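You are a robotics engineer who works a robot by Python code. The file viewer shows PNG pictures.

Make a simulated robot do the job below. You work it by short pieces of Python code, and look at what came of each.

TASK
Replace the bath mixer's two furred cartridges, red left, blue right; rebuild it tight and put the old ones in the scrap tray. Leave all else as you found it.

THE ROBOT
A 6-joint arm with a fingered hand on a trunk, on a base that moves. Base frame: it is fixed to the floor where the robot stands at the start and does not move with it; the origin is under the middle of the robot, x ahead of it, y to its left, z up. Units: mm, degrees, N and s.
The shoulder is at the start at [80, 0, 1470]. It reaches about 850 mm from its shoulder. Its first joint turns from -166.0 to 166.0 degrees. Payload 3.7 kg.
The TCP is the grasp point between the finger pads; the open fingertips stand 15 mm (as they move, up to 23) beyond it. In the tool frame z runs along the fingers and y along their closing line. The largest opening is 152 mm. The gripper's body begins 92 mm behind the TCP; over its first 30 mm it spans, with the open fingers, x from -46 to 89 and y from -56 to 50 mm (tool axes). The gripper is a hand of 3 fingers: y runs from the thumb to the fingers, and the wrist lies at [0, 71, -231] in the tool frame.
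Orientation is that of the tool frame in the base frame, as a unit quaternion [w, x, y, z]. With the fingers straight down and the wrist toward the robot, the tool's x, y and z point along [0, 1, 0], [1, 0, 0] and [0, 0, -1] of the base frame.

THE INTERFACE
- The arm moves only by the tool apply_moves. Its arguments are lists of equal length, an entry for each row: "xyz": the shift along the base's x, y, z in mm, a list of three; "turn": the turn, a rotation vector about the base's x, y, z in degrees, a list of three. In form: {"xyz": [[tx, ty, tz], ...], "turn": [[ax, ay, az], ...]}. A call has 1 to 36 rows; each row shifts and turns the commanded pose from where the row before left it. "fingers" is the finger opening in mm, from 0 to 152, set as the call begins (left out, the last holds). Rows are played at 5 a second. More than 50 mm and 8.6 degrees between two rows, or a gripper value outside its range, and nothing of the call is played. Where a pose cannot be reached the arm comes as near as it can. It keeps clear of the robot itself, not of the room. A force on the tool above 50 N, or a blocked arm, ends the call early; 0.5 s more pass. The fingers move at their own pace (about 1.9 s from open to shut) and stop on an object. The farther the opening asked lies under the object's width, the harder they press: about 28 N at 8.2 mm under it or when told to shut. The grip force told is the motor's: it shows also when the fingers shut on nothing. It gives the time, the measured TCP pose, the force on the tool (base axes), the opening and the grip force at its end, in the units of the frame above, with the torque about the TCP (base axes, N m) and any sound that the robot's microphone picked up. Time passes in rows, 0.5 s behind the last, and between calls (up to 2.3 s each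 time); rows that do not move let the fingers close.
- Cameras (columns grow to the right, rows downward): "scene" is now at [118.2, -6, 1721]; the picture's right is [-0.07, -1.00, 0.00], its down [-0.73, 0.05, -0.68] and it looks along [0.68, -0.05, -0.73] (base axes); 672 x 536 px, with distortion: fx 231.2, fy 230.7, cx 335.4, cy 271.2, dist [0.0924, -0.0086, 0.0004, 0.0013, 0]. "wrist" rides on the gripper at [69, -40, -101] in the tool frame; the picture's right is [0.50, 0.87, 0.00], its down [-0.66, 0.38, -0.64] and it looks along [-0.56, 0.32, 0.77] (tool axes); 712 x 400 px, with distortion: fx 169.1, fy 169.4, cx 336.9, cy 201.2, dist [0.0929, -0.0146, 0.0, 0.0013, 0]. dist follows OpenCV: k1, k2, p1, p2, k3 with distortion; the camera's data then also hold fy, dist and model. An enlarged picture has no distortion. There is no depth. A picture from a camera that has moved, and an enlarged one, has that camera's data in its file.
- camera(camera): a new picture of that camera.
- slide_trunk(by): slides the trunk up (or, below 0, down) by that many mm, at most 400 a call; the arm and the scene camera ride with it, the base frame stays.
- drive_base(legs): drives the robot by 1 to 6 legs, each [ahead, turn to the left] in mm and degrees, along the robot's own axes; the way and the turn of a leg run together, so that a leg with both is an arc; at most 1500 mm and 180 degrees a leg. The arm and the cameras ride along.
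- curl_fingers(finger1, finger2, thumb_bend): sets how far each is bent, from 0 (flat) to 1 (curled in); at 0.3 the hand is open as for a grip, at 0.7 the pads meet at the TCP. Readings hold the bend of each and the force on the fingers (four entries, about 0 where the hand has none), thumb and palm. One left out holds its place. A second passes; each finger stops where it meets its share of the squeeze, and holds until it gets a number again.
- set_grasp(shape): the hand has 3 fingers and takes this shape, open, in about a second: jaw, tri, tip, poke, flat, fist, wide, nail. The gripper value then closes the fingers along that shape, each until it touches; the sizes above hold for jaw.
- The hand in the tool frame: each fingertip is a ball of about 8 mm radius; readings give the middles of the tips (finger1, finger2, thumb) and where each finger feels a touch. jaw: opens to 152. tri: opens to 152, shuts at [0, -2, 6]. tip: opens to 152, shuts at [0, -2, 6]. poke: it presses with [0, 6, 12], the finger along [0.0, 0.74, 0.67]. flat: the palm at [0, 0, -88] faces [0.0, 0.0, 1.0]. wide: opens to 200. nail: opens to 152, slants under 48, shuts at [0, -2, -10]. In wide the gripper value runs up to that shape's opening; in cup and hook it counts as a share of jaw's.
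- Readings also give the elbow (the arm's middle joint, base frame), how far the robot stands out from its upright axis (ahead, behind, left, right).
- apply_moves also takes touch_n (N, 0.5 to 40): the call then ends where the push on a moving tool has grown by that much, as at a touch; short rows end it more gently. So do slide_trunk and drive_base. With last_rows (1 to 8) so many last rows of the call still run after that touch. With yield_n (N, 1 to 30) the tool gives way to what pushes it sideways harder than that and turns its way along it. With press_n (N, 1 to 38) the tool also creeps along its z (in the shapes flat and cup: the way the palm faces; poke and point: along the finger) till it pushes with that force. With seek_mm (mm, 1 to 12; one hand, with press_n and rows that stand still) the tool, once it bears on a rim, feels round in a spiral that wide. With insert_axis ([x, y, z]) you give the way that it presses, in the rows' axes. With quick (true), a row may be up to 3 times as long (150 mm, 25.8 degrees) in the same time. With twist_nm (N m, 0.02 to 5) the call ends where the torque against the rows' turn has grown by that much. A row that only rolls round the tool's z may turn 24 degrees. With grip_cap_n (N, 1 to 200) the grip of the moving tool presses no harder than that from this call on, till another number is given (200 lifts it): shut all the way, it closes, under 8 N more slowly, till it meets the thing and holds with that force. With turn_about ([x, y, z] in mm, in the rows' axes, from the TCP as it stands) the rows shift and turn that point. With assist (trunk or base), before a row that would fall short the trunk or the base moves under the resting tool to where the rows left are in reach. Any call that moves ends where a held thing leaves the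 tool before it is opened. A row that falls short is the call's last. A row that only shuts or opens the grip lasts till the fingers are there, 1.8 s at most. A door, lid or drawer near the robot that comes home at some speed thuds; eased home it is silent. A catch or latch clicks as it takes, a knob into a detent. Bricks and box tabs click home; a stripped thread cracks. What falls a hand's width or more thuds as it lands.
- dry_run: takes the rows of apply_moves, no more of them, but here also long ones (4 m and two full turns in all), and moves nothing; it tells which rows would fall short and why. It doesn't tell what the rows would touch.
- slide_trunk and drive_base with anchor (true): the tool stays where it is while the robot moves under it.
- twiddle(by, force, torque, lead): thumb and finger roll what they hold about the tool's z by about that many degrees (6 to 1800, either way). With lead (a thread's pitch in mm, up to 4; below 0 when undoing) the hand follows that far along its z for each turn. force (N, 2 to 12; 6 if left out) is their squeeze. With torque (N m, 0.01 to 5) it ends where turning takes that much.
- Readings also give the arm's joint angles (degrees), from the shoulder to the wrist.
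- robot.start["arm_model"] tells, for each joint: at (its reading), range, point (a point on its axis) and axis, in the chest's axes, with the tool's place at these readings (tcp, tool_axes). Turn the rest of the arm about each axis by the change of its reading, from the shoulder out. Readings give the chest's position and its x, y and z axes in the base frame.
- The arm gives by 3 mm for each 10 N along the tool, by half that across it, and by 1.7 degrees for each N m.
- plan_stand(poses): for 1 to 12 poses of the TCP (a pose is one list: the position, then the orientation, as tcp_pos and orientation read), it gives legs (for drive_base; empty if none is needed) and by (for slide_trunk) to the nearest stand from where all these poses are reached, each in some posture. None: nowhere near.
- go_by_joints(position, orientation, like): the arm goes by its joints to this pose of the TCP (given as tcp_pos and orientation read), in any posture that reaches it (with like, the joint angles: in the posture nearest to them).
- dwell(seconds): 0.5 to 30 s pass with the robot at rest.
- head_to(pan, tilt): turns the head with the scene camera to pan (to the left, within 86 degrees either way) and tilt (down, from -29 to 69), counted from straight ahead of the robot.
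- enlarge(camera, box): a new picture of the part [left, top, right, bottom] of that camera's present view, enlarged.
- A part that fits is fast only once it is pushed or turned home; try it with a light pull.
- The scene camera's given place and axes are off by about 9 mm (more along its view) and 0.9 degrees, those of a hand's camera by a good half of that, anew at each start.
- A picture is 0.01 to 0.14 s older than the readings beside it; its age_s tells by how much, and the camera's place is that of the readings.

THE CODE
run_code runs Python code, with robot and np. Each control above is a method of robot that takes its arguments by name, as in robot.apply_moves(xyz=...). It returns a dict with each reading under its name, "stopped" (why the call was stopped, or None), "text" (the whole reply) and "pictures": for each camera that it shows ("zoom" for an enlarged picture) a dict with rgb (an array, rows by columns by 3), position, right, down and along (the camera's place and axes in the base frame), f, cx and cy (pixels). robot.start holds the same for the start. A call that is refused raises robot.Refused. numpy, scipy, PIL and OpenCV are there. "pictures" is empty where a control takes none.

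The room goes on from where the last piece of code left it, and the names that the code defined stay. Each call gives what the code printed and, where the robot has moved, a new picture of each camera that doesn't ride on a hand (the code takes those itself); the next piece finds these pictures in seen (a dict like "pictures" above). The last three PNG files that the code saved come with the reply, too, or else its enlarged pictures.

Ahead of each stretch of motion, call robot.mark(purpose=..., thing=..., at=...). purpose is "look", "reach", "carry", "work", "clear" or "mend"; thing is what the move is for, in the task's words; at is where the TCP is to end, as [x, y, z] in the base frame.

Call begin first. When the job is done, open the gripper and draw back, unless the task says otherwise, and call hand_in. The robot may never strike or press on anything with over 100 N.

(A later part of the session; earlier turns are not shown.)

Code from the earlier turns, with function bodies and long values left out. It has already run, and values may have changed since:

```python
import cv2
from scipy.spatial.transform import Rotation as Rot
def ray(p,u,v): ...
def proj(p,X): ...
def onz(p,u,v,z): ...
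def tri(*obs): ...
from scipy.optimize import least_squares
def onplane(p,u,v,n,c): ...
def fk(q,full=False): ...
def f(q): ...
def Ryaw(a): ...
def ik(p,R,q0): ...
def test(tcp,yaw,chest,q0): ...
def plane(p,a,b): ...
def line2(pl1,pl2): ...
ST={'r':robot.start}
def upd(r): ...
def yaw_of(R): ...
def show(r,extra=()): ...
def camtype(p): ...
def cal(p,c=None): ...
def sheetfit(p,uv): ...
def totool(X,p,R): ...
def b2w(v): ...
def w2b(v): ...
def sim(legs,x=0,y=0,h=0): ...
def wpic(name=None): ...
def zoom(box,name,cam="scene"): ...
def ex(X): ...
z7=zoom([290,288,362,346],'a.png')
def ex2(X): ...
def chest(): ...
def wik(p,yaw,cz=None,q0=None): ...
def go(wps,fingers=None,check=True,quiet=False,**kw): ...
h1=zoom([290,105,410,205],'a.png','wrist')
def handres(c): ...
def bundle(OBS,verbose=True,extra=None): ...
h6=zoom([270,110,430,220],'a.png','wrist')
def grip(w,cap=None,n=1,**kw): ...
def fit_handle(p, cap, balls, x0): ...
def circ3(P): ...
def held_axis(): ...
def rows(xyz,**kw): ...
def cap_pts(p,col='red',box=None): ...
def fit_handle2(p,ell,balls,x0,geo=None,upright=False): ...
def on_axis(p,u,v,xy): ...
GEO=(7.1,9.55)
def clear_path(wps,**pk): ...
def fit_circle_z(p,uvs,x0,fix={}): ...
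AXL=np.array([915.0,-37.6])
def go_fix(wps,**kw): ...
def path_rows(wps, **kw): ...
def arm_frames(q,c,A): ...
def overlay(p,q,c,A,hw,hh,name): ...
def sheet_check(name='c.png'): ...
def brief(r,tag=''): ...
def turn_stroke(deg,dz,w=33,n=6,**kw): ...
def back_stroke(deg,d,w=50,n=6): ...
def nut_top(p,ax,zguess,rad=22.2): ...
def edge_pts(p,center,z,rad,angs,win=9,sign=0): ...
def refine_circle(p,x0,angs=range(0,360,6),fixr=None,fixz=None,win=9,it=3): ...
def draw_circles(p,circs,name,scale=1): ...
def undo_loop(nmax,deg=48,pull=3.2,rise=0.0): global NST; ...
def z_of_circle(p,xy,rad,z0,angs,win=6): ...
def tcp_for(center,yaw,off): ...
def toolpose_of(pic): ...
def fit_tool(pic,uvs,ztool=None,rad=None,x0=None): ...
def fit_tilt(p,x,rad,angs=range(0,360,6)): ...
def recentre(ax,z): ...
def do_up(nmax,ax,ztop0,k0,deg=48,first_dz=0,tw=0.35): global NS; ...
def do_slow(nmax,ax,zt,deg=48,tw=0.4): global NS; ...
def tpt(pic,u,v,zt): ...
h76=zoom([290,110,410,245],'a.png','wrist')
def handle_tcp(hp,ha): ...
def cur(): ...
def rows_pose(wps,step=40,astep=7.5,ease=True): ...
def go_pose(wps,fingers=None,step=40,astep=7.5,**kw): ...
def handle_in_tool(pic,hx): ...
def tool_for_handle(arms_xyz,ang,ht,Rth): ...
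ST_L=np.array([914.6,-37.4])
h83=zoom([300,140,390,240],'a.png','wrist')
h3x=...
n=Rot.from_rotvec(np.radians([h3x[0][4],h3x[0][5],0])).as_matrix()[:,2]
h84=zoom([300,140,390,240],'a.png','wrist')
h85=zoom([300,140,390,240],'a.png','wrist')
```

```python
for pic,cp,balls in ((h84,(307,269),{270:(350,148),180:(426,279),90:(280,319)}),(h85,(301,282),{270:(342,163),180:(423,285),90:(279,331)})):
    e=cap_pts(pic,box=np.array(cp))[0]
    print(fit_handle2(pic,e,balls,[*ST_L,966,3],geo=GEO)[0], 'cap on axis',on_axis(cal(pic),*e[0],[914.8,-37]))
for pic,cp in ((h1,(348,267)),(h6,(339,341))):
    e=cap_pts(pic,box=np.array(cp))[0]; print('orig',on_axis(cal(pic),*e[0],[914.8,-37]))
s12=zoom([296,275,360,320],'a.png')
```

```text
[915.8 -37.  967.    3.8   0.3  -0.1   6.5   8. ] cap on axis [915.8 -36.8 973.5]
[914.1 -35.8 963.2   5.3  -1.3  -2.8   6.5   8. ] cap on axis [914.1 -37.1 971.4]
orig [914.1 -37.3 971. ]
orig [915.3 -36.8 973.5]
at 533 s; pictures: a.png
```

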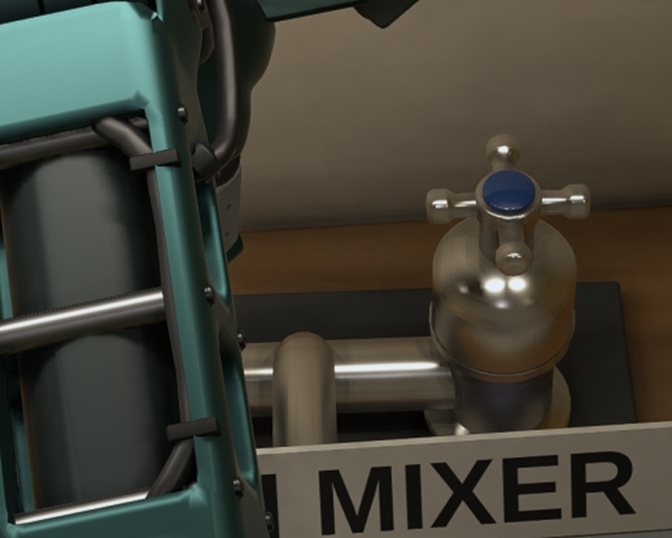

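```python
robot.mark(purpose="clear",thing="red handle",at=[910,-48,1005])
r=show(robot.curl_fingers(finger1=0.48,finger2=0.46,thumb_bend=0.46))
h86=zoom([280,120,420,250],'a.png','wrist')
AXR=np.array([924.3,-187.4])
def gap_tcp(hp,ha,off=9.5):
    a=np.radians(ha+225); return np.array(hp)+off*np.array([np.cos(a),np.sin(a)]), ha+165
T,Y=gap_tcp(AXR,4.0); print(T,Y,wik([*T,972],Y))
robot.mark(purpose="reach",thing="blue handle",at=[*T,972])
p0,R0=cur()
r=go_pose([(p0+[0,0,32],R0),([*(0.5*p0[:2]+0.5*T),1018],Ryaw(Y)),([*T,1005],Ryaw(Y))],fingers=86,step=32)
h87=zoom([290,110,410,225],'b.png','wrist')
s13=zoom([288,275,352,320],'c.png')
```

```text
t 534.3 tcp [908.3 -48.  963.1] yaw 170.1 tilt 8.4 F [-0.2, -1.3, 0.7] M [0.02, 0.0, -0.01] w 31.3 g 0.0 stop None
   q [-6.6, 36.6, 0.0, 71.8, -10.8, -65.0, -155.3] chest [257.5, -170.3, 1390.0] tips [[10.8, 6.2, 3.0], [-28.7, 16.8, 6.5], [0.0, -38.3, 6.5]] ff [0.1, 0.0, 0.1, 0.0, 0.1, 0.0]
   > mean force: [-0.21, -0.04, -0.49]
[ 918.1 -194.6] 169.0 (array([   7.2,   41.4,    0. ,   66.3,   -6.2,  -68.1, -170.8]), np.float64(0.0), 73, 84)
t 536.4 tcp [ 917.3 -196.8 1006.5] yaw 169.1 tilt 0.2 F [-0.5, -1.0, -0.2] M [0.0, -0.03, -0.01] w 85.6 g 0.1 stop None
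   q [7.3, 42.7, 0.0, 71.0, -5.8, -74.0, -171.8] chest [257.3, -170.5, 1390.0] tips [[43.9, 25.5, 6.6], [-44.0, 24.9, 6.0], [0.0, -51.0, 6.0]] ff [0.0, 0.0, 0.0, 0.0, 0.0, 0.0]
   > joints allow a turn about the tool's z of: [80.0, 0.0]
at 536 s; pictures: scene, a.png, b.png, c.png
```

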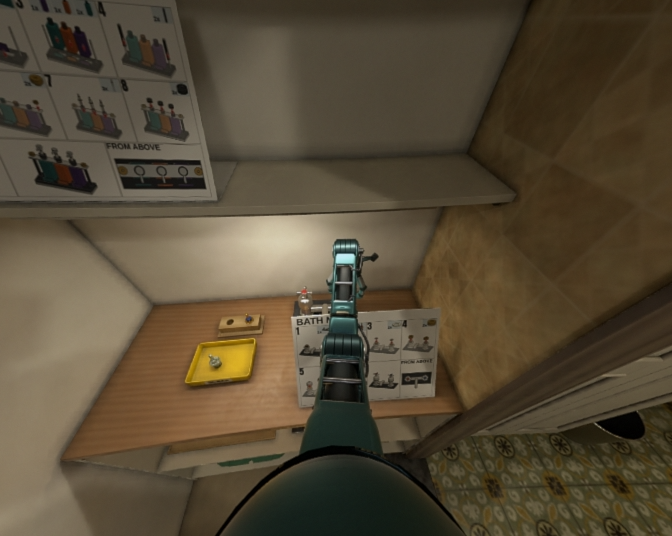

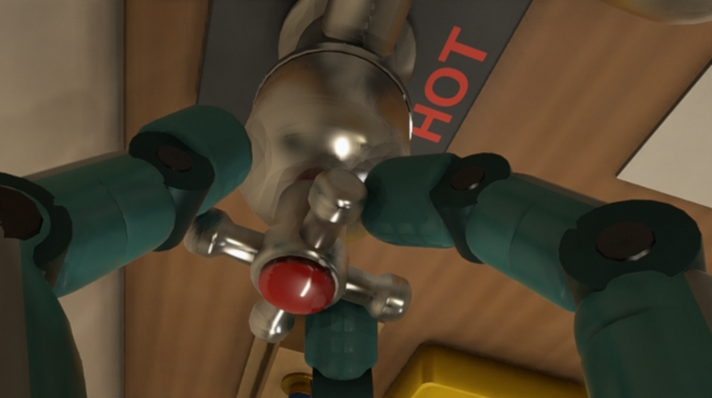

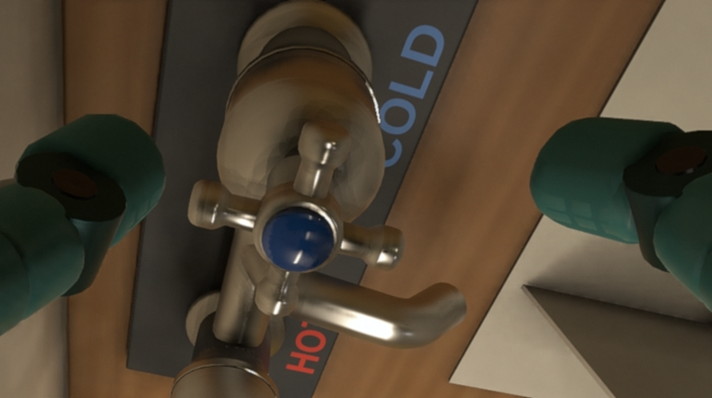

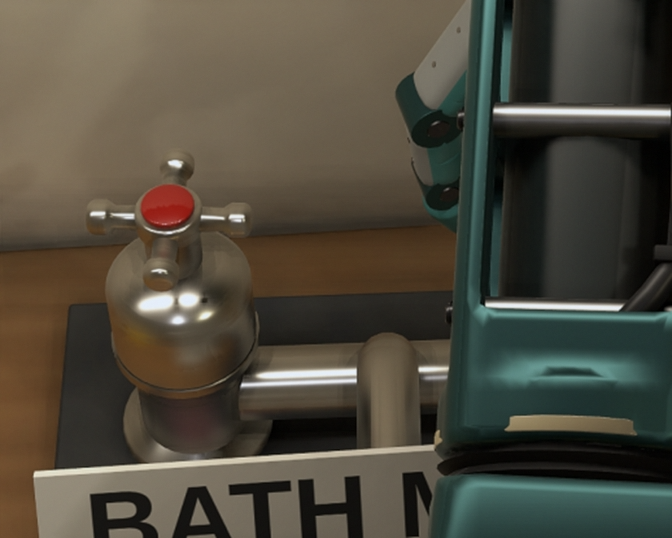

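```python
er=cap_pts(s13,box=np.array([167,205]))[0]; eb=cap_pts(s12,'blue',box=np.array([508,192]))[0]; print(er,eb)
hb=fit_handle2(h87,cap_pts(h87,'blue',box=np.array([298,238]))[0],{270:(322,143),180:(383,247),90:(275,296),0:(209,205)},[*AXR,965,4],geo=GEO,upright=True); print(hb)
print('red cap',on_axis(cal(s13),*er[0],AXL),'blue cap',on_axis(cal(s12),*eb[0],[924.7,-187.3]))
print('z7 red',on_axis(cal(z7),*cap_pts(z7,box=np.array([149,152]))[0][0],AXL),'z7 blue',on_axis(cal(z7),*cap_pts(z7,'blue',box=np.array([503,140]))[0][0],[924.7,-187.3]))
# seam heights in the same pictures, as a reference
print('seam red',fit_circle_z(s13,[(118,350),(145,385),(190,393),(232,378),(255,340)],[*AXL,900,27.2],{0:(915,3),1:(-37.6,1),3:(27.2,1)})[0],
      'seam blue',fit_circle_z(s12,[(436,335),(460,364),(503,375),(545,364),(570,335)],[*AXR,900,27.2],{0:(924.7,3),1:(-187.3,1),3:(27.2,1)})[0])
```

```text
((167.11761474609375, 206.11595153808594), (43.15501403808594, 53.25361633300781), 79.62783813476562) ((507.899658203125, 190.99496459960938), (39.867366790771484, 50.92265701293945), 89.91517639160156)
(array([ 922.5, -182.5,  958. ,    4.1,    0. ,   -0. ,    6.5,    8. ]), array([ 0.2,  2.3, -1. ,  0.3,  1.1, -0.7,  1.3,  0.9,  0.5, -0.1, -1. , -1.5, -1. , -0.3,  0.1, -0.3, -0.9, -1.2, -0.7,  0.2,  0. , -0. ]))
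red cap [915.1 -38.2 972.7] blue cap [ 924.7 -187.9  972.8]
z7 red [915.1 -38.1 972.5] z7 blue [ 924.7 -187.9  972.8]
seam red [915.  -38.2 896.   26.4] seam blue [ 924.7 -187.8  898.6   26.9]
at 536 s; pictures: none, as the robot has not moved
```

```python
print(fit_handle(h87,(298,238),{270:(322,143),180:(383,247),90:(275,296),0:(209,205)},[*AXR,965,4]))
print(refine_circle(h87,[*AXR,972.5,9.55],fixr=9.55,fixz=972.5,win=10), onz(cal(h87),298,238,972.5))
AXR=np.array([924.6,-187.0])
T,Y=gap_tcp(AXR,3.5); print(T,Y)
r=go([([*T,985],Y),([*T,972],Y)],step=14,fingers=76)
h88=zoom([290,130,410,245],'a.png','wrist')
r=rows([[0,0,0]]*6,fingers=0,grip_cap_n=7)
h89=zoom([290,140,410,250],'b.png','wrist'); print(held_axis())
```

```text
(array([ 923.9, -186. ,  963. ,    3.9,    2.3,    0.1]), array([-0.4,  0.6,  0.4, -0.2, -0.5, -0.2,  0.7,  0. , -0.2, -0.3,  0.5,  0. ]))
(array([ 924.3, -187.5,  972.5,    9.6]), 0.71) [ 924.3 -188.2  972.5]
[ 918.3 -194.1] 168.5
t 537.9 tcp [ 918.4 -193.8  971.3] yaw 168.4 tilt 0.1 F [0.7, 0.8, 0.2] M [-0.02, -0.02, -0.03] w 75.5 g 0.1 stop None
   q [7.0, 41.5, 0.0, 65.7, -6.9, -67.7, -169.9] chest [257.3, -170.3, 1390.0] tips [[39.6, 23.2, 6.0], [-39.2, 23.5, 6.0], [0.3, -45.6, 5.4]] ff [0.1, 0.0, 0.0, 0.0, 0.0, 0.0]
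   > joints allow a turn about the tool's z of: [70.0, 0.0]
t 541.0 tcp [ 918.2 -194.3  971.3] yaw 168.4 tilt 0.1 F [-0.1, -0.8, -0.7] M [-0.02, 0.03, -0.02] w 19.8 g 4.8 stop None
   q [7.0, 41.5, 0.0, 65.7, -6.9, -67.7, -169.9] chest [257.2, -170.7, 1390.0] tips [[7.6, 3.9, 7.4], [-17.2, 10.6, 5.8], [0.2, -23.4, 5.8]] ff [1.8, 1.7, 0.0, 0.1, 2.0, 0.0]
   > mean force: [0.0, -0.27, 0.17]
   > touch: [[2.8, 1.5, 5.2], [-13.6, 4.1, 6.4], [-2.6, -17.0, 5.6]]
   > joints allow a turn about the tool's z of: [70.0, 0.0]
(array([ 926.2, -187.3,  964.9]), array([-8.5, -6.4]), np.float64(19.096865109779948))
at 541 s; pictures: scene, a.png, b.png
```

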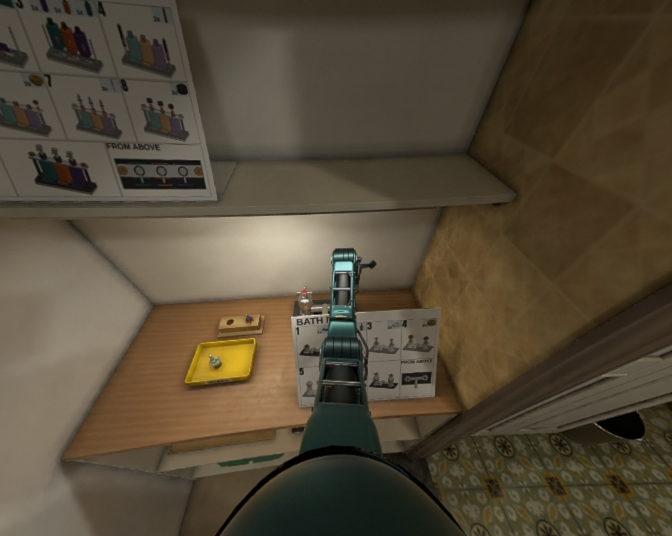

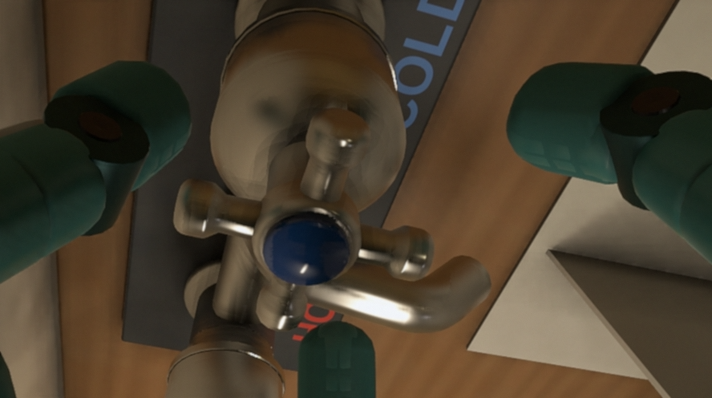

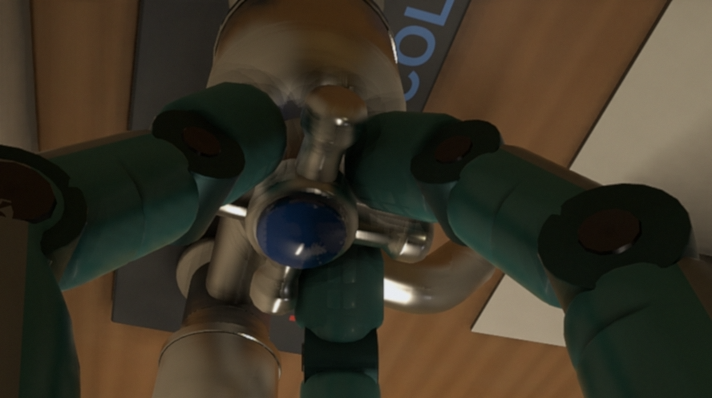

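```python
robot.mark(purpose="work",thing="blue handle (pull it off)",at=[*T,1015])
r=rows([[0,0,0]]*2+[[0,0,2],[0,0,3],[0,0,4],[0,0,5],[0,0,5],[0,0,5]],touch_n=2)
h90=zoom([290,130,410,250],'a.png','wrist'); print(held_axis())
```

```text
t 542.5 tcp [ 919.5 -192.9  975.1] yaw 168.4 tilt 0.1 F [-1.7, -1.1, 0.5] M [0.0, 0.02, -0.01] w 20.3 g 5.4 stop stopped in row 5: the force on the tool changed by as much as was asked; the commanded pose now lies on the row's line, as far along as the tool got
   q [6.9, 41.7, 0.0, 66.1, -6.9, -68.2, -169.9] chest [255.7, -170.4, 1391.0] tips [[6.6, 4.2, 5.9], [-16.9, 10.5, 5.4], [0.9, -21.5, 5.9]] ff [3.4, 5.7, 0.0, 0.0, 5.6, 0.0]
   > touch: [[0.9, 0.9, 4.0], [-15.0, 4.0, 5.2], [-3.0, -17.1, 4.1]]
   > joints allow a turn about the tool's z of: [70.0, 0.0]
   > stopped in row 5: the force on the tool changed by as much as was asked; the commanded pose now lies on the row's line, as far along as the tool got
(array([ 927. , -185.6,  969.4]), array([-8.7, -5.9]), np.float64(18.32621240236013))
at 543 s; pictures: scene, a.png
```

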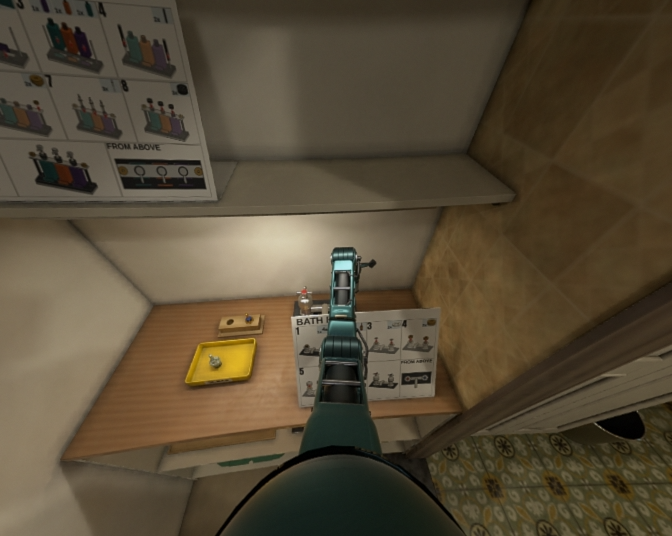

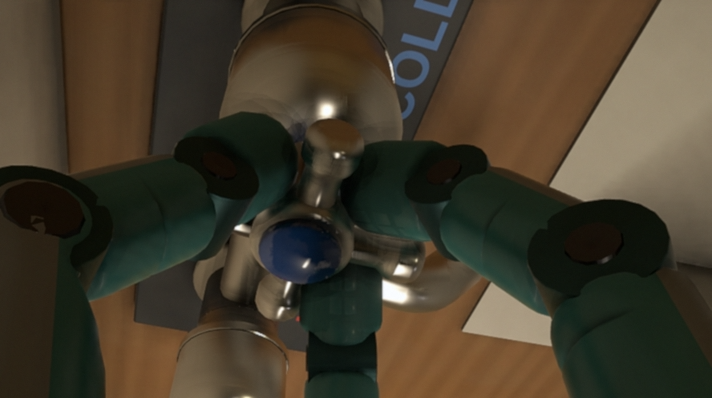

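```python
r=rows([[-0.8,-0.6,3],[-0.6,-0.4,6],[0,0,9],[0,0,11],[0,0,12],[0,0,6]])
h91=zoom([290,110,410,250],'a.png','wrist'); print(held_axis())
h92=zoom([305,160,385,240],'b.png','wrist')
```

```text
t 544.2 tcp [ 919.3 -192.9 1020.4] yaw 168.4 tilt 0.1 F [0.3, -0.6, -1.5] M [-0.01, 0.01, 0.0] w 19.0 g 7.1 stop None
   q [7.0, 43.9, 0.0, 71.9, -6.5, -76.3, -170.9] chest [256.3, -171.2, 1389.7] tips [[2.2, 1.0, 3.1], [-13.5, 8.0, 3.7], [-0.3, -17.4, 3.8]] ff [2.0, 4.3, 0.1, 0.0, 4.3, 0.0]
   > touch: [[-4.4, -3.0, 3.0], [-10.6, 4.0, 0.3], [-2.5, -17.0, 0.0]]
   > joints allow a turn about the tool's z of: [80.0, 0.0]
(array([ 927.9, -183.8, 1016.8]), array([-10.6,  -6.6]), np.float64(14.91141621372911))
at 544 s; pictures: scene, a.png, b.png
```

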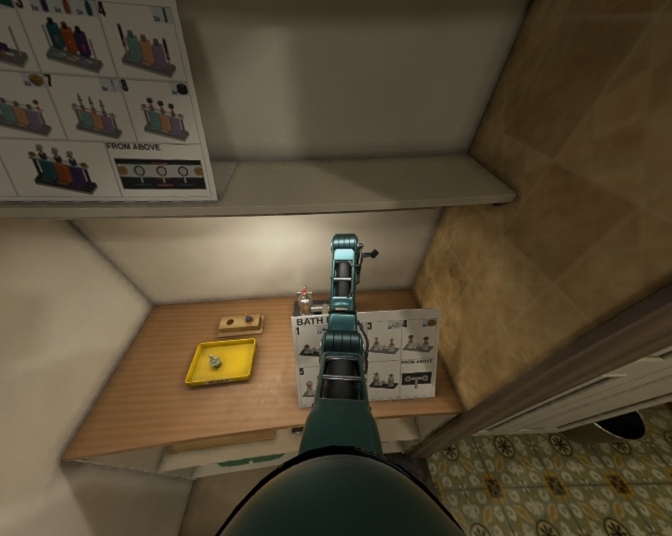

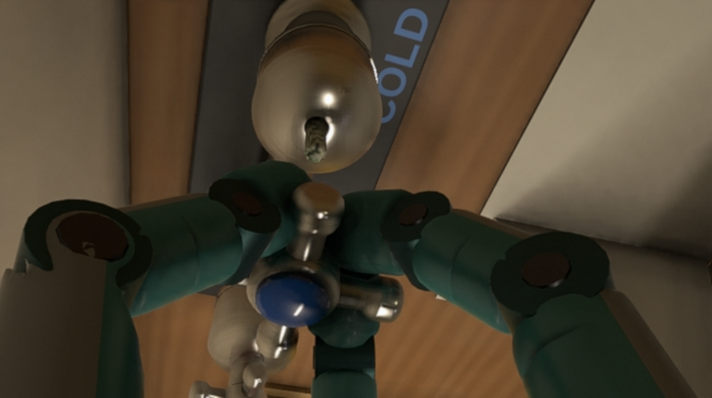

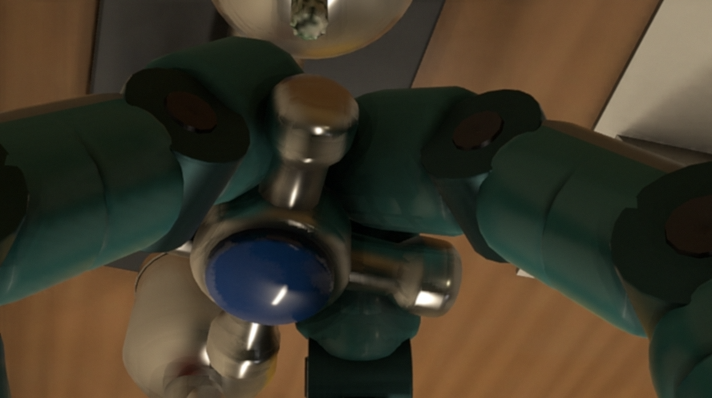

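```python
def cap_pts(p,col='red',box=None):
    im=cv2.GaussianBlur(p['rgb'],(3,3),0).astype(float); r,g,b=im[...,0],im[...,1],im[...,2]
    m=((r>2.0*g)&(r>2.0*b)&(r>45)) if col=='red' else ((b>1.15*r+3)&(b>1.12*g+2))
    m=cv2.morphologyEx(m.astype(np.uint8),cv2.MORPH_OPEN,np.ones((5,5),np.uint8))
    n,lab,st,ce=cv2.connectedComponentsWithStats(m)
    k=1+np.argmin(np.linalg.norm(ce[1:]-box,axis=1)+1e4*(st[1:,4]<200))
    c=cv2.findContours((lab==k).astype(np.uint8),cv2.RETR_EXTERNAL,cv2.CHAIN_APPROX_NONE)[0][0]
    return cv2.fitEllipse(cv2.convexHull(c)), c[:,0,:]
e=cap_pts(h92,'blue',box=np.array([270,279]))[0]; print(e)
hx=fit_handle2(h92,e,{270:(315,120),180:(430,276),90:(244,345)},[927,-184,1020,3],geo=GEO); print(hx)
print(fit_handle(h92,(270,276),{270:(315,120),180:(430,276),90:(244,345)},[927,-184,1020,3]))
e=cap_pts(h88,'blue',box=np.array([305,248]))[0]; print(e)
print(fit_handle2(h88,e,{270:(336,134),180:(408,251),90:(281,305),0:(199,207)},[927,-184,965,3],geo=GEO))
print('stem',on_axis(cal(h91),316,153,AXR),onz(cal(h91),316,153,959.5),onz(cal(h91),317,126,939.4))
```

```text
((268.10882568359375, 279.51947021484375), (87.81656646728516, 125.76439666748047), 98.94173431396484)
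(array([ 928. , -183. , 1024.4,    4.9,   -3.5,    2.2,    6.5,    8. ]), array([-1.3,  0.9, -0.9,  1.3,  0. , -0.5,  0.3, -0.1, -0.6, -0.6, -0.2,  0.1, -0.1, -0.7, -1.3, -1.2, -0.5,  0.2, -0.1,  0.1]))
(array([ 927.8, -183.2, 1023.9,    4.5,   -2.1,    1.6]), array([ 0.8,  1.2, -0.2, -1. , -0.9,  0.4,  0.2, -0.6, -0.4,  0.3]))
((305.26885986328125, 250.98008728027344), (66.19681549072266, 82.50982666015625), 90.16047668457031)
(array([ 924.3, -185.6,  965.3,    4. ,    0.2,    0. ,    6.5,    8. ]), array([-0.2,  2.4, -0.6,  0.7,  0.3,  0. ,  0. ,  1.1,  0.6,  0.3, -0.5, -1.1, -0.9, -0.4, -0.1, -0.3, -0.9, -1.2, -0.8,  0.1,  0. ,  0. ]))
stem [ 924.  -187.2  957.8] [ 924.3 -188.1  959.5] [ 924.4 -189.2  939.4]
at 544 s; pictures: none, as the robot has not moved
```

```python
PH2=b2w([820,-12,0])[:2]-np.array([8.7,10])
robot.mark(purpose="carry",thing="blue handle (park it on the bench)",at=[*PH2,849])
wps=[([*b2w([870,-130,0])[:2],1022],168.4),([*b2w([825,-35,0])[:2],1000],168.4),([*PH2,940],168.4),([*PH2,862],168.4)]
clear_path(wps)
r=go(wps,step=34)
r=rows([[0,0,-3]]*7,touch_n=2.2)
h93=zoom([305,160,385,240],'a.png','wrist')
e=cap_pts(h93,'blue',box=np.array([270,285]))[0]; print(e, r['bend'])
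```

```text
max ik err 0.0 min clearance 89.0 95.0 q end [ -25.3   30.8    0.    62.1  -28.7  -64.  -131.8]
t 547.5 tcp [805.1  59.6 862.4] yaw 168.4 tilt 0.3 F [-0.2, -0.7, -1.3] M [-0.02, -0.01, 0.0] w 15.8 g 6.9 stop None
   q [-25.3, 29.7, 0.0, 64.1, -28.3, -64.8, -132.2] chest [256.0, -171.0, 1389.7] tips [[1.0, 0.3, 1.5], [-12.6, 6.6, 5.2], [0.5, -17.1, 5.3]] ff [2.6, 3.8, 0.1, 0.0, 4.0, 0.0]
   > touch: [[-5.2, -2.0, 1.8], [-10.4, 4.7, 1.8], [-1.5, -13.6, -0.3]]
   > joints allow a turn about the tool's z of: [60.0, -30.0]
t 549.6 tcp [807.3  59.2 843.5] yaw 168.4 tilt 0.3 F [1.0, 0.4, -0.5] M [0.02, 0.01, 0.01] w 10.6 g 7.4 stop stopped in row 7: the force on the tool changed by as much as was asked; the commanded pose now lies on the row's line, as far along as the tool got
   q [-25.2, 30.5, 0.0, 58.7, -29.4, -60.5, -129.8] chest [256.2, -171.0, 1389.7] tips [[0.6, -0.3, 2.9], [-10.6, 5.6, 4.7], [0.4, -14.2, 5.1]] ff [0.0, 0.1, 0.1, 0.1, 0.3, 0.0]
   > joints allow a turn about the tool's z of: [50.0, -30.0]
   > stopped in row 7: the force on the tool changed by as much as was asked; the commanded pose now lies on the row's line, as far along as the tool got
((306.2679138183594, 304.0917053222656), (96.93751525878906, 133.89659118652344), 56.81494903564453) [0.73, 0.68, 0.66]
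at 550 s; pictures: scene, a.png
```

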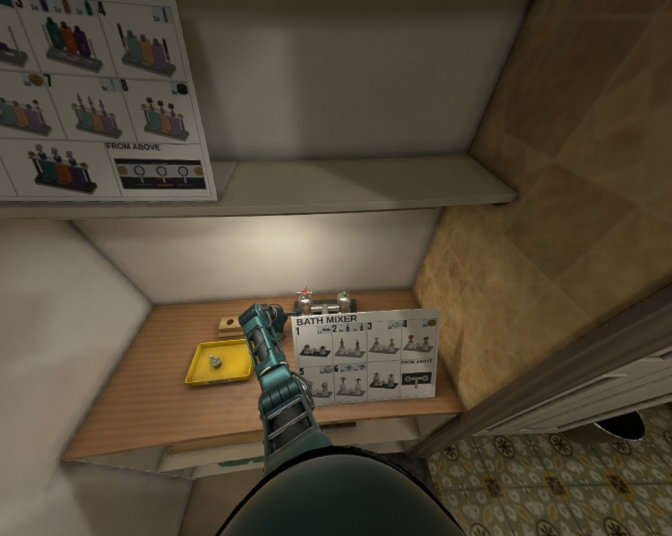

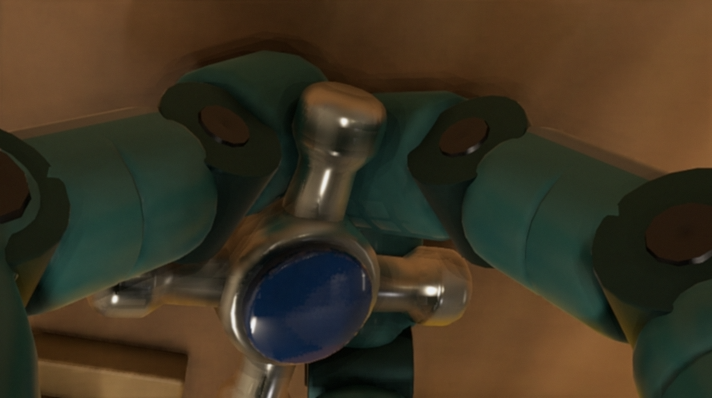

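```python
h94=zoom([285,150,405,270],'a.png','wrist')
h95=zoom([305,185,385,262],'b.png','wrist')
s14=zoom([255,305,295,345],'c.png')
print(ST['r']['text'])
```

```text
t: 549.6
tcp_pos: [807.3, 59.2, 843.5]
orientation: [0.002, -0.632, 0.775, 0.001]
wrist_force: [1.0, 0.4, -0.5]
moment: [0.02, 0.01, 0.01]
gripper_width: 10.6
grip_force: 7.4
shape: tip
bend: [0.73, 0.68, 0.66]
finger forces: [0.0, 0.1, 0.1, 0.1, 0.3, 0.0]
fingertips: [[0.6, -0.3, 2.9], [-10.6, 5.6, 4.7], [0.4, -14.2, 5.1]]
joint angles: [-25.2, 30.5, 0.0, 58.7, -29.4, -60.5, -129.8]
elbow: [511.5, -58.3, 1111.9]
joints allow a turn about the tool's z of: [50.0, -30.0]
trunk travel left (down, up): [-751.0, 89.0]
robot x, y, heading: [254.5, -171.4, 5.1]
stands out: [631.0, 268.0, 304.0, 304.0]
chest position: [256.2, -171.0, 1389.7]
chest axes: [[0.9959, 0.0904, -0.0001], [-0.0904, 0.9959, -0.0001], [0.0001, 0.0001, 1.0]]
head pan, tilt: [-3.9, 46.9]
stopped in row 7: the force on the tool changed by as much as was asked; the commanded pose now lies on the row's line, as far along as the tool got
at 550 s; pictures: a.png, b.png, c.png
```

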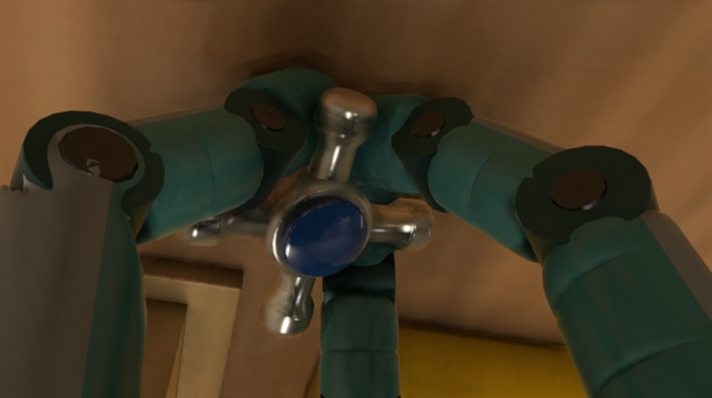

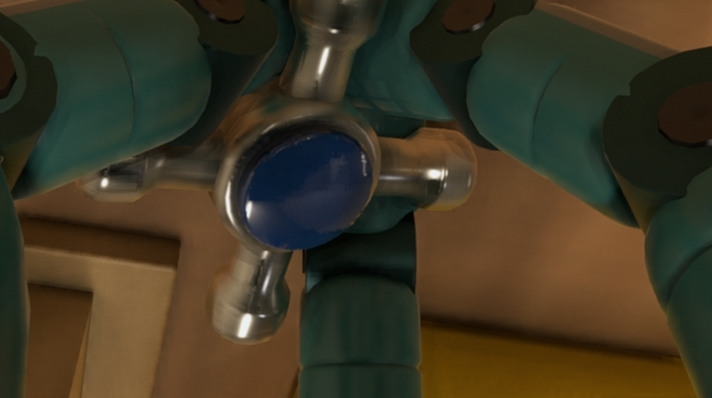

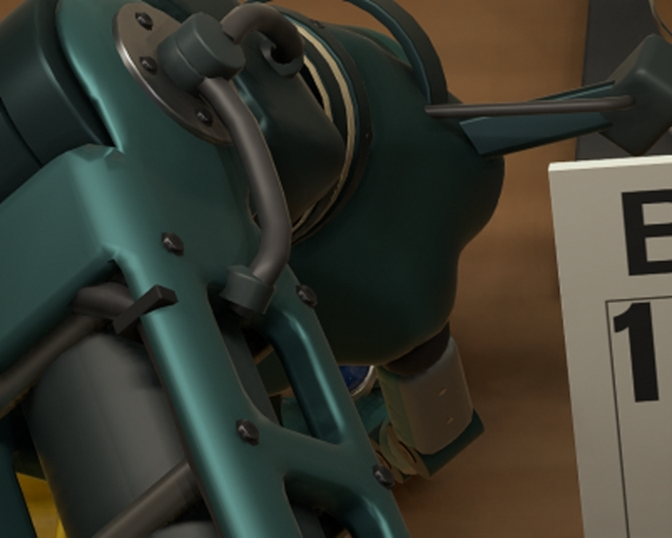

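```python
def fit_handle3(p,ell,balls,x0,t0=(0,0)):
    c=cal(p); (cx,cy),(a,b),ang=ell; t=np.radians(np.arange(0,360,30)); an=np.radians(ang)
    E=np.stack([cx+a/2*np.cos(t)*np.cos(an)-b/2*np.sin(t)*np.sin(an),cy+a/2*np.cos(t)*np.sin(an)+b/2*np.sin(t)*np.cos(an)],1)
    def f(q):
        R=Rot.from_rotvec(np.radians([q[4],q[5],0])).as_matrix(); n=R[:,2]; C=q[:3]+n*GEO[0]
        P=[q[:3]+R@[24.7*np.cos(np.radians(q[3]+a)),24.7*np.sin(np.radians(q[3]+a)),0] for a in balls]
        e=[np.linalg.norm(onplane(c,u,v,n,n@C)-C)-GEO[1]+0.3 for u,v in E]
        f.P=P
        return np.r_[(proj(c,P)-np.array(list(balls.values()))).ravel()/3,np.array(e)/0.35]
    s=least_squares(f,np.r_[x0,t0]); f(s.x); return s.x.round(1),round(float(np.abs(s.fun).max()),1),np.array(f.P)
e=cap_pts(h94,'blue',box=np.array([324,236]))[0]; print(e)
hx,err,Pb=fit_handle3(h94,e,{270:(345,117),180:(413,225),90:(286,314),0:(209,229)},[812,66,852,3],(10,-20)); print(hx,err); print(Pb)
n=Rot.from_rotvec(np.radians([hx[4],hx[5],0])).as_matrix()[:,2]; print('axis',n.round(2),np.degrees(np.arccos(n[2])),'foot',hx[:3]-23.5*n)
p,R=cur(); print('tips',np.array(ST['r']['fingertips'])@R.T+p)
```

```text
((324.5398864746094, 238.7178192138672), (70.74263763427734, 86.79651641845703), 53.65625)
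[813.2  69.5 855.6   2.   19.6 -16.1] 2.9
[[815.2  46.2 847.7]
 [789.5  69.9 848.6]
 [811.2  92.8 863.5]
 [836.9  69.2 862.6]]
axis [-0.3 -0.3  0.9] 25.36473930479082 foot [819.6  77.3 834.4]
tips [[807.5  58.6 840.6]
 [804.   70.7 838.8]
 [821.1  56.  838.4]]
at 550 s; pictures: none, as the robot has not moved
```

```python
robot.mark(purpose="mend",thing="blue handle (let it stand upright)",at=[808.5,60.5,847])
r=rows([[0.5,0.6,1.5],[0.5,0.6,1.5]])
h96=zoom([285,150,405,270],'a.png','wrist')
r=show(robot.curl_fingers(finger2=0.52,thumb_bend=0.52))
h97=zoom([285,150,405,270],'b.png','wrist')
```

```text
t 550.2 tcp [807.7  59.3 846.7] yaw 168.4 tilt 0.3 F [-0.4, -0.3, -1.2] M [-0.02, 0.02, -0.02] w 10.5 g 6.6 stop None
   q [-25.2, 30.7, 0.0, 58.9, -29.3, -61.0, -130.0] chest [256.2, -171.0, 1389.7] tips [[0.6, -0.3, 2.9], [-10.6, 5.6, 4.7], [0.4, -14.2, 5.1]] ff [0.1, 0.0, 0.0, 0.0, 0.2, 0.0]
   > joints allow a turn about the tool's z of: [50.0, -30.0]
t 551.5 tcp [806.9  60.3 847.9] yaw 168.4 tilt 0.3 F [0.0, 0.9, -0.6] M [-0.01, 0.01, -0.02] w 11.5 g 0.0 stop None
   q [-25.2, 30.7, 0.0, 58.9, -29.3, -61.0, -130.0] chest [256.0, -171.0, 1389.7] tips [[-4.4, -2.2, 0.0], [-18.5, 11.5, 5.0], [0.1, -27.4, 4.4]] ff [0.0, 0.0, 0.0, 0.0, 0.0, 0.0]
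   > mean force: [-0.19, -0.01, -0.37]
at 552 s; pictures: scene, a.png, b.png
```

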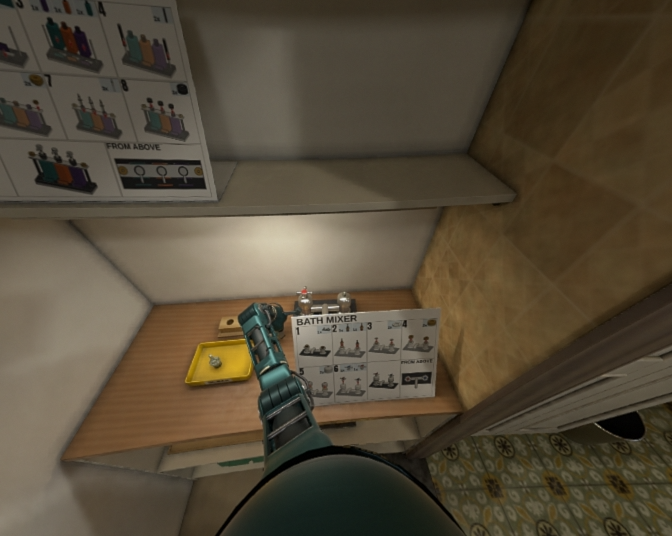

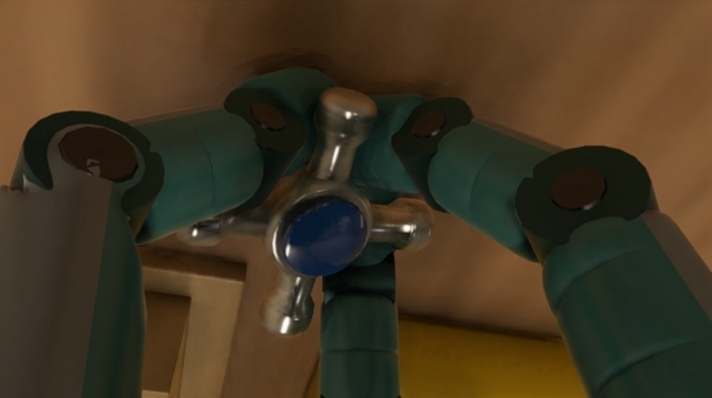

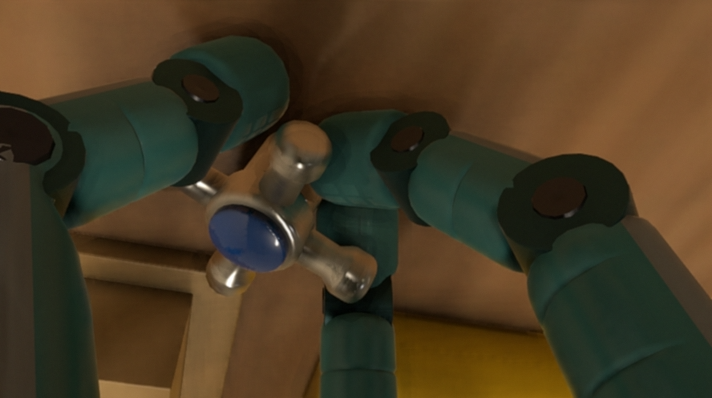

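```python
h98=zoom([270,150,400,270],'a.png','wrist')
rr=robot.camera(camera='wrist'); print(rr['text']); upd(rr)
s15=zoom([255,305,295,345],'b.png')
e=cap_pts(h97,'blue',box=np.array([247,238]))[0]; print(e)
hx,err,Pb=fit_handle3(h97,e,{270:(301,152),180:(350,273),90:(228,275)},[825,75,852,-20],(-10,20)); print(hx,err); print(Pb)
n=Rot.from_rotvec(np.radians([hx[4],hx[5],0])).as_matrix()[:,2]; print('axis',n.round(2),np.degrees(np.arccos(n[2])),'foot',hx[:3]-23.5*n)
```

```text
taken
((247.75335693359375, 239.16546630859375), (51.9449577331543, 81.78741455078125), 117.69573974609375)
[825.3  80.5 850.7  -7.3  -3.4  16. ] 0.7
[[822.5  56.  853. ]
 [801.7  83.8 857.2]
 [828.1 104.9 848.4]]
axis [0.3 0.1 1. ] 16.357261384473876 foot [818.8  79.1 828.2]
at 552 s; pictures: a.png, b.png
```

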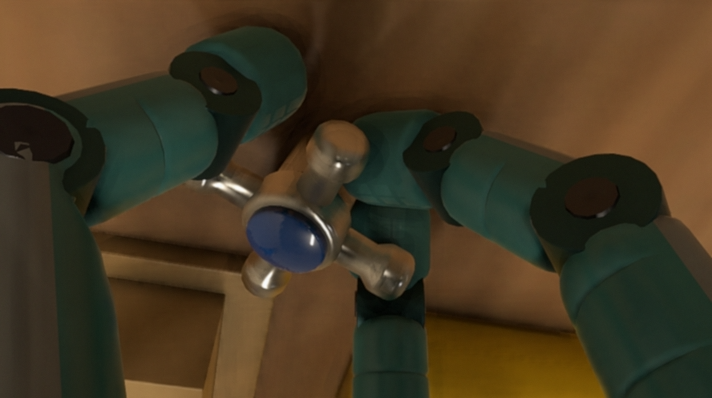

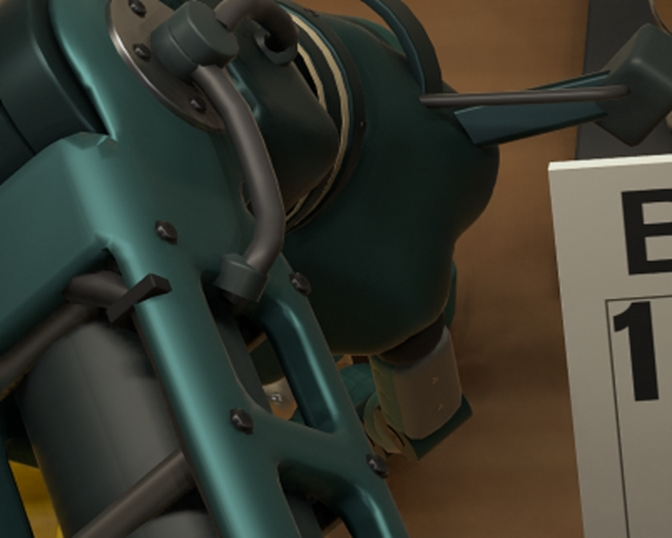

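```python
r=show(robot.curl_fingers(finger1=0.5,finger2=0.44,thumb_bend=0.48))
h99=zoom([270,140,410,270],'a.png','wrist')
r=show(robot.dwell(seconds=0.8))
h100=zoom([270,140,410,270],'b.png','wrist')
```

```text
t 553.0 tcp [806.9  60.2 847.7] yaw 168.4 tilt 0.3 F [-0.3, 0.3, 0.0] M [-0.02, 0.02, -0.02] w 36.6 g 0.1 stop None
   q [-25.2, 30.7, 0.0, 58.9, -29.3, -61.0, -130.0] chest [256.0, -171.0, 1389.7] tips [[0.4, 0.9, 1.1], [-36.6, 21.1, 7.8], [0.2, -49.7, 5.6]] ff [0.1, 0.0, 0.0, 0.0, 0.0, 0.0]
   > mean force: [-0.13, -0.35, -0.23]
t 553.8 tcp [806.8  60.2 847.7] yaw 168.4 tilt 0.3 F [-0.6, 1.1, 0.0] M [0.03, 0.0, 0.01] w 39.9 g 0.1 stop None
   q [-25.2, 30.7, 0.0, 58.9, -29.3, -61.0, -130.0] chest [256.0, -171.1, 1389.7] tips [[5.9, 4.2, 0.9], [-44.9, 25.4, 7.2], [0.2, -49.7, 5.6]] ff [0.0, 0.1, 0.0, 0.1, 0.1, 0.0]
   > mean force: [-0.12, 0.06, 0.12]
at 554 s; pictures: scene, a.png, b.png
```

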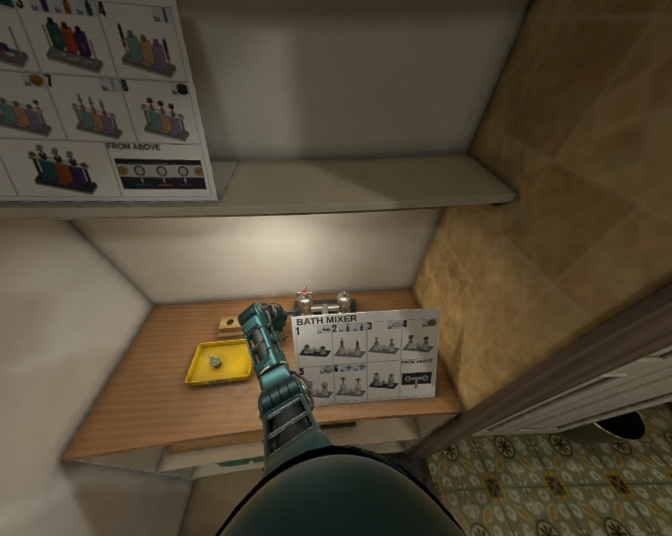

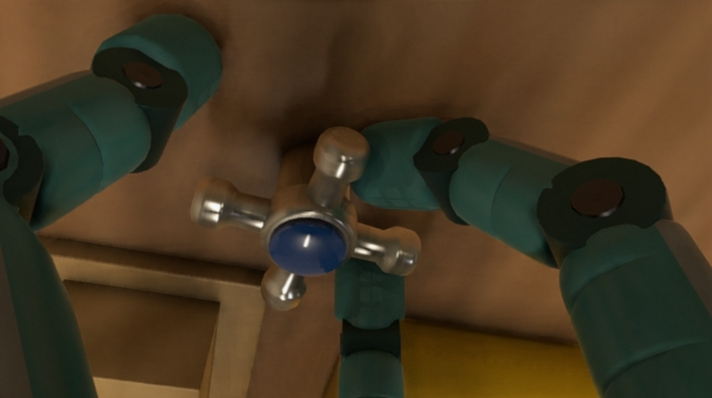

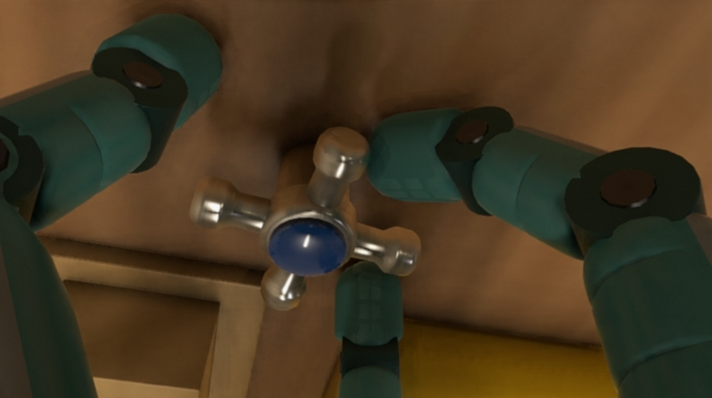

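```python
e=cap_pts(h100,'blue',box=np.array([308,247]))[0]
HB,err,Pb=fit_handle3(h100,e,{270:(341,157),180:(401,251),90:(284,288),0:(213,203)},[819,78,852,0]); print(HB,err)
p0=cur()[0]
robot.mark(purpose="clear",thing="blue handle",at=[p0[0],p0[1],900])
r=grip(84,cap=28,n=1)
h101=zoom([270,140,410,270],'a.png','wrist')
```

```text
[818.9  77.  850.   -0.9   0.3   0.2] 0.7
t 554.6 tcp [806.8  60.2 847.7] yaw 168.4 tilt 0.3 F [0.4, 0.0, 0.0] M [0.01, 0.0, 0.01] w 83.5 g 0.1 stop None
   q [-25.2, 30.7, 0.0, 58.9, -29.3, -61.0, -130.0] chest [256.0, -171.1, 1389.7] tips [[43.5, 24.9, 6.2], [-42.6, 24.5, 5.5], [-0.1, -51.4, 6.8]] ff [0.0, 0.0, 0.0, 0.0, 0.0, 0.0]
   > mean force: [0.14, -0.24, -0.07]
   > joints allow a turn about the tool's z of: [50.0, -30.0]
at 555 s; pictures: scene, a.png
```

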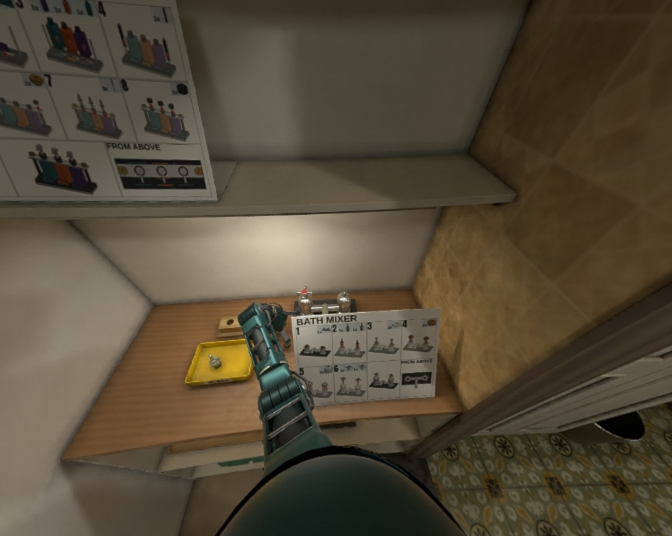

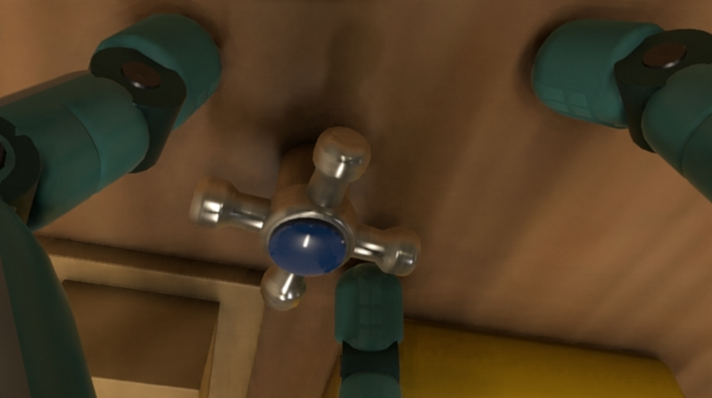

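```python
AXR=np.array([924.6,-187.6])
print([(y,*wik([*AXR,921],y)[1:3],round(wik([*AXR,921],y)[0][6])) for y in (115,120,125,135,145,155,165,170)])
p0=cur()[0]
robot.mark(purpose="reach",thing="right shroud",at=[*AXR,920])
wps=[([p0[0],p0[1],905],168.4),([*b2w([820,-35,0])[:2],990],164),([*b2w([865,-150,0])[:2],1012],154),([*AXR,992],146),([*AXR,948],146)]
clear_path(wps)
r=go(wps,fingers=74)
h102=zoom([280,110,420,245],'a.png','wrist')
```

```text
[(115, np.float64(1.3), 98, -96), (120, np.float64(0.0), 81, -105), (125, np.float64(0.0), 71, -112), (135, np.float64(0.0), 60, -124), (145, np.float64(0.0), 54, -137), (155, np.float64(0.0), 50, -150), (165, np.float64(0.0), 48, -163), (170, np.float64(0.0), 47, -170)]
max ik err 0.0 min clearance 66.0 77.0 q end [   3.5   45.1    0.    53.6  -24.2  -66.4 -141. ]
t 557.6 tcp [ 923.7 -187.9  946.3] yaw 146.2 tilt 0.1 F [-0.6, -0.4, -0.2] M [0.03, -0.01, -0.02] w 72.6 g 0.1 stop None
   q [3.6, 44.7, 0.0, 53.9, -24.0, -66.1, -141.3] chest [256.1, -170.8, 1389.7] tips [[38.9, 21.3, 5.3], [-39.4, 22.4, 5.7], [0.3, -44.9, 6.2]] ff [0.1, 0.0, 0.0, 0.0, 0.1, 0.0]
   > joints allow a turn about the tool's z of: [40.0, -20.0]
at 558 s; pictures: scene, a.png
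```

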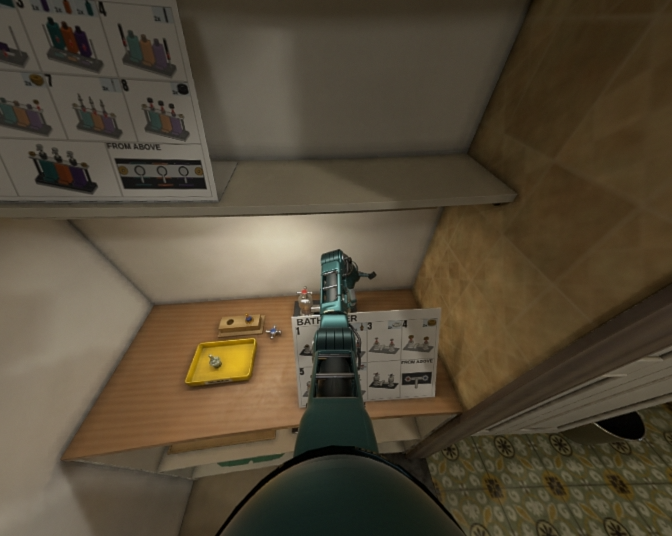

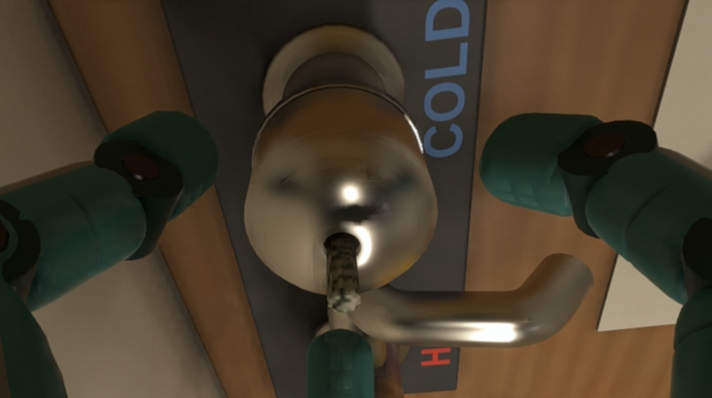

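```python
print(onz(cal(h102),342,245,939.4),onz(cal(h102),344,298,959.5),refine_circle(h102,[*AXR,899.5,27.3],fixr=27.3,fixz=899.5,win=8,angs=range(170,350,4)))
r=go([([*AXR,932],146),([*AXR,921],146)],step=12)
r=grip(44.5,cap=28,n=2); print(held_axis())
robot.mark(purpose="work",thing="right shroud (pull it off)",at=[*AXR,1000])
r=rows([[0,0,3],[0,0,4],[0,0,5]],touch_n=14)
h103=zoom([280,130,420,255],'a.png','wrist')
```

```text
[ 924.1 -187.3  939.4] [ 924.3 -187.3  959.5] (array([ 924.8, -187.1,  899.5,   27.3]), 0.45)
t 558.9 tcp [ 926.1 -188.2  922.5] yaw 145.8 tilt 0.1 F [0.4, -0.2, -0.3] M [-0.01, -0.02, 0.01] w 72.6 g 0.1 stop None
   q [3.6, 45.3, 0.0, 47.5, -25.5, -61.1, -138.0] chest [256.0, -171.2, 1389.7] tips [[38.9, 21.3, 5.3], [-39.4, 22.4, 5.7], [0.3, -44.9, 6.2]] ff [0.0, 0.0, 0.1, 0.1, 0.0, 0.0]
   > joints allow a turn about the tool's z of: [20.0, -20.0]
t 560.8 tcp [ 926.  -187.3  922.5] yaw 145.7 tilt 0.2 F [0.1, 0.7, -0.6] M [-0.04, -0.01, -0.07] w 49.9 g 17.8 stop None
   q [3.5, 45.3, 0.0, 47.4, -25.6, -61.0, -137.8] chest [256.3, -171.1, 1389.7] tips [[27.5, 15.7, 5.0], [-27.4, 14.5, 5.3], [-0.3, -30.9, 4.6]] ff [15.3, 15.1, 0.0, 0.0, 15.6, 0.0]
   > mean force: [0.17, -0.03, 0.0]
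   > touch: [[23.0, 12.4, 5.1], [-21.2, 13.0, 5.6], [-0.9, -25.8, 4.8]]
   > joints allow a turn about the tool's z of: [30.0, -20.0]
(array([ 925.6, -187.4,  917.5]), array([0.4, 0.3]), np.float64(31.19763824648592))
t 561.9 tcp [ 927.7 -188.5  934.8] yaw 145.8 tilt 0.2 F [-0.1, -0.5, -0.4] M [0.03, 0.02, -0.03] w 49.7 g 17.5 stop None
   q [3.6, 45.3, 0.0, 50.3, -24.9, -63.5, -139.3] chest [256.7, -171.0, 1389.7] tips [[27.5, 15.7, 5.0], [-27.6, 15.8, 5.3], [-0.3, -30.9, 4.6]] ff [14.7, 14.3, 0.0, 0.0, 15.2, 0.0]
   > touch: [[22.7, 11.5, 4.0], [-21.9, 13.6, 4.4], [-1.1, -25.1, 4.7]]
   > joints allow a turn about the tool's z of: [30.0, -20.0]
   > heard: pop
at 562 s; pictures: scene, a.png
```

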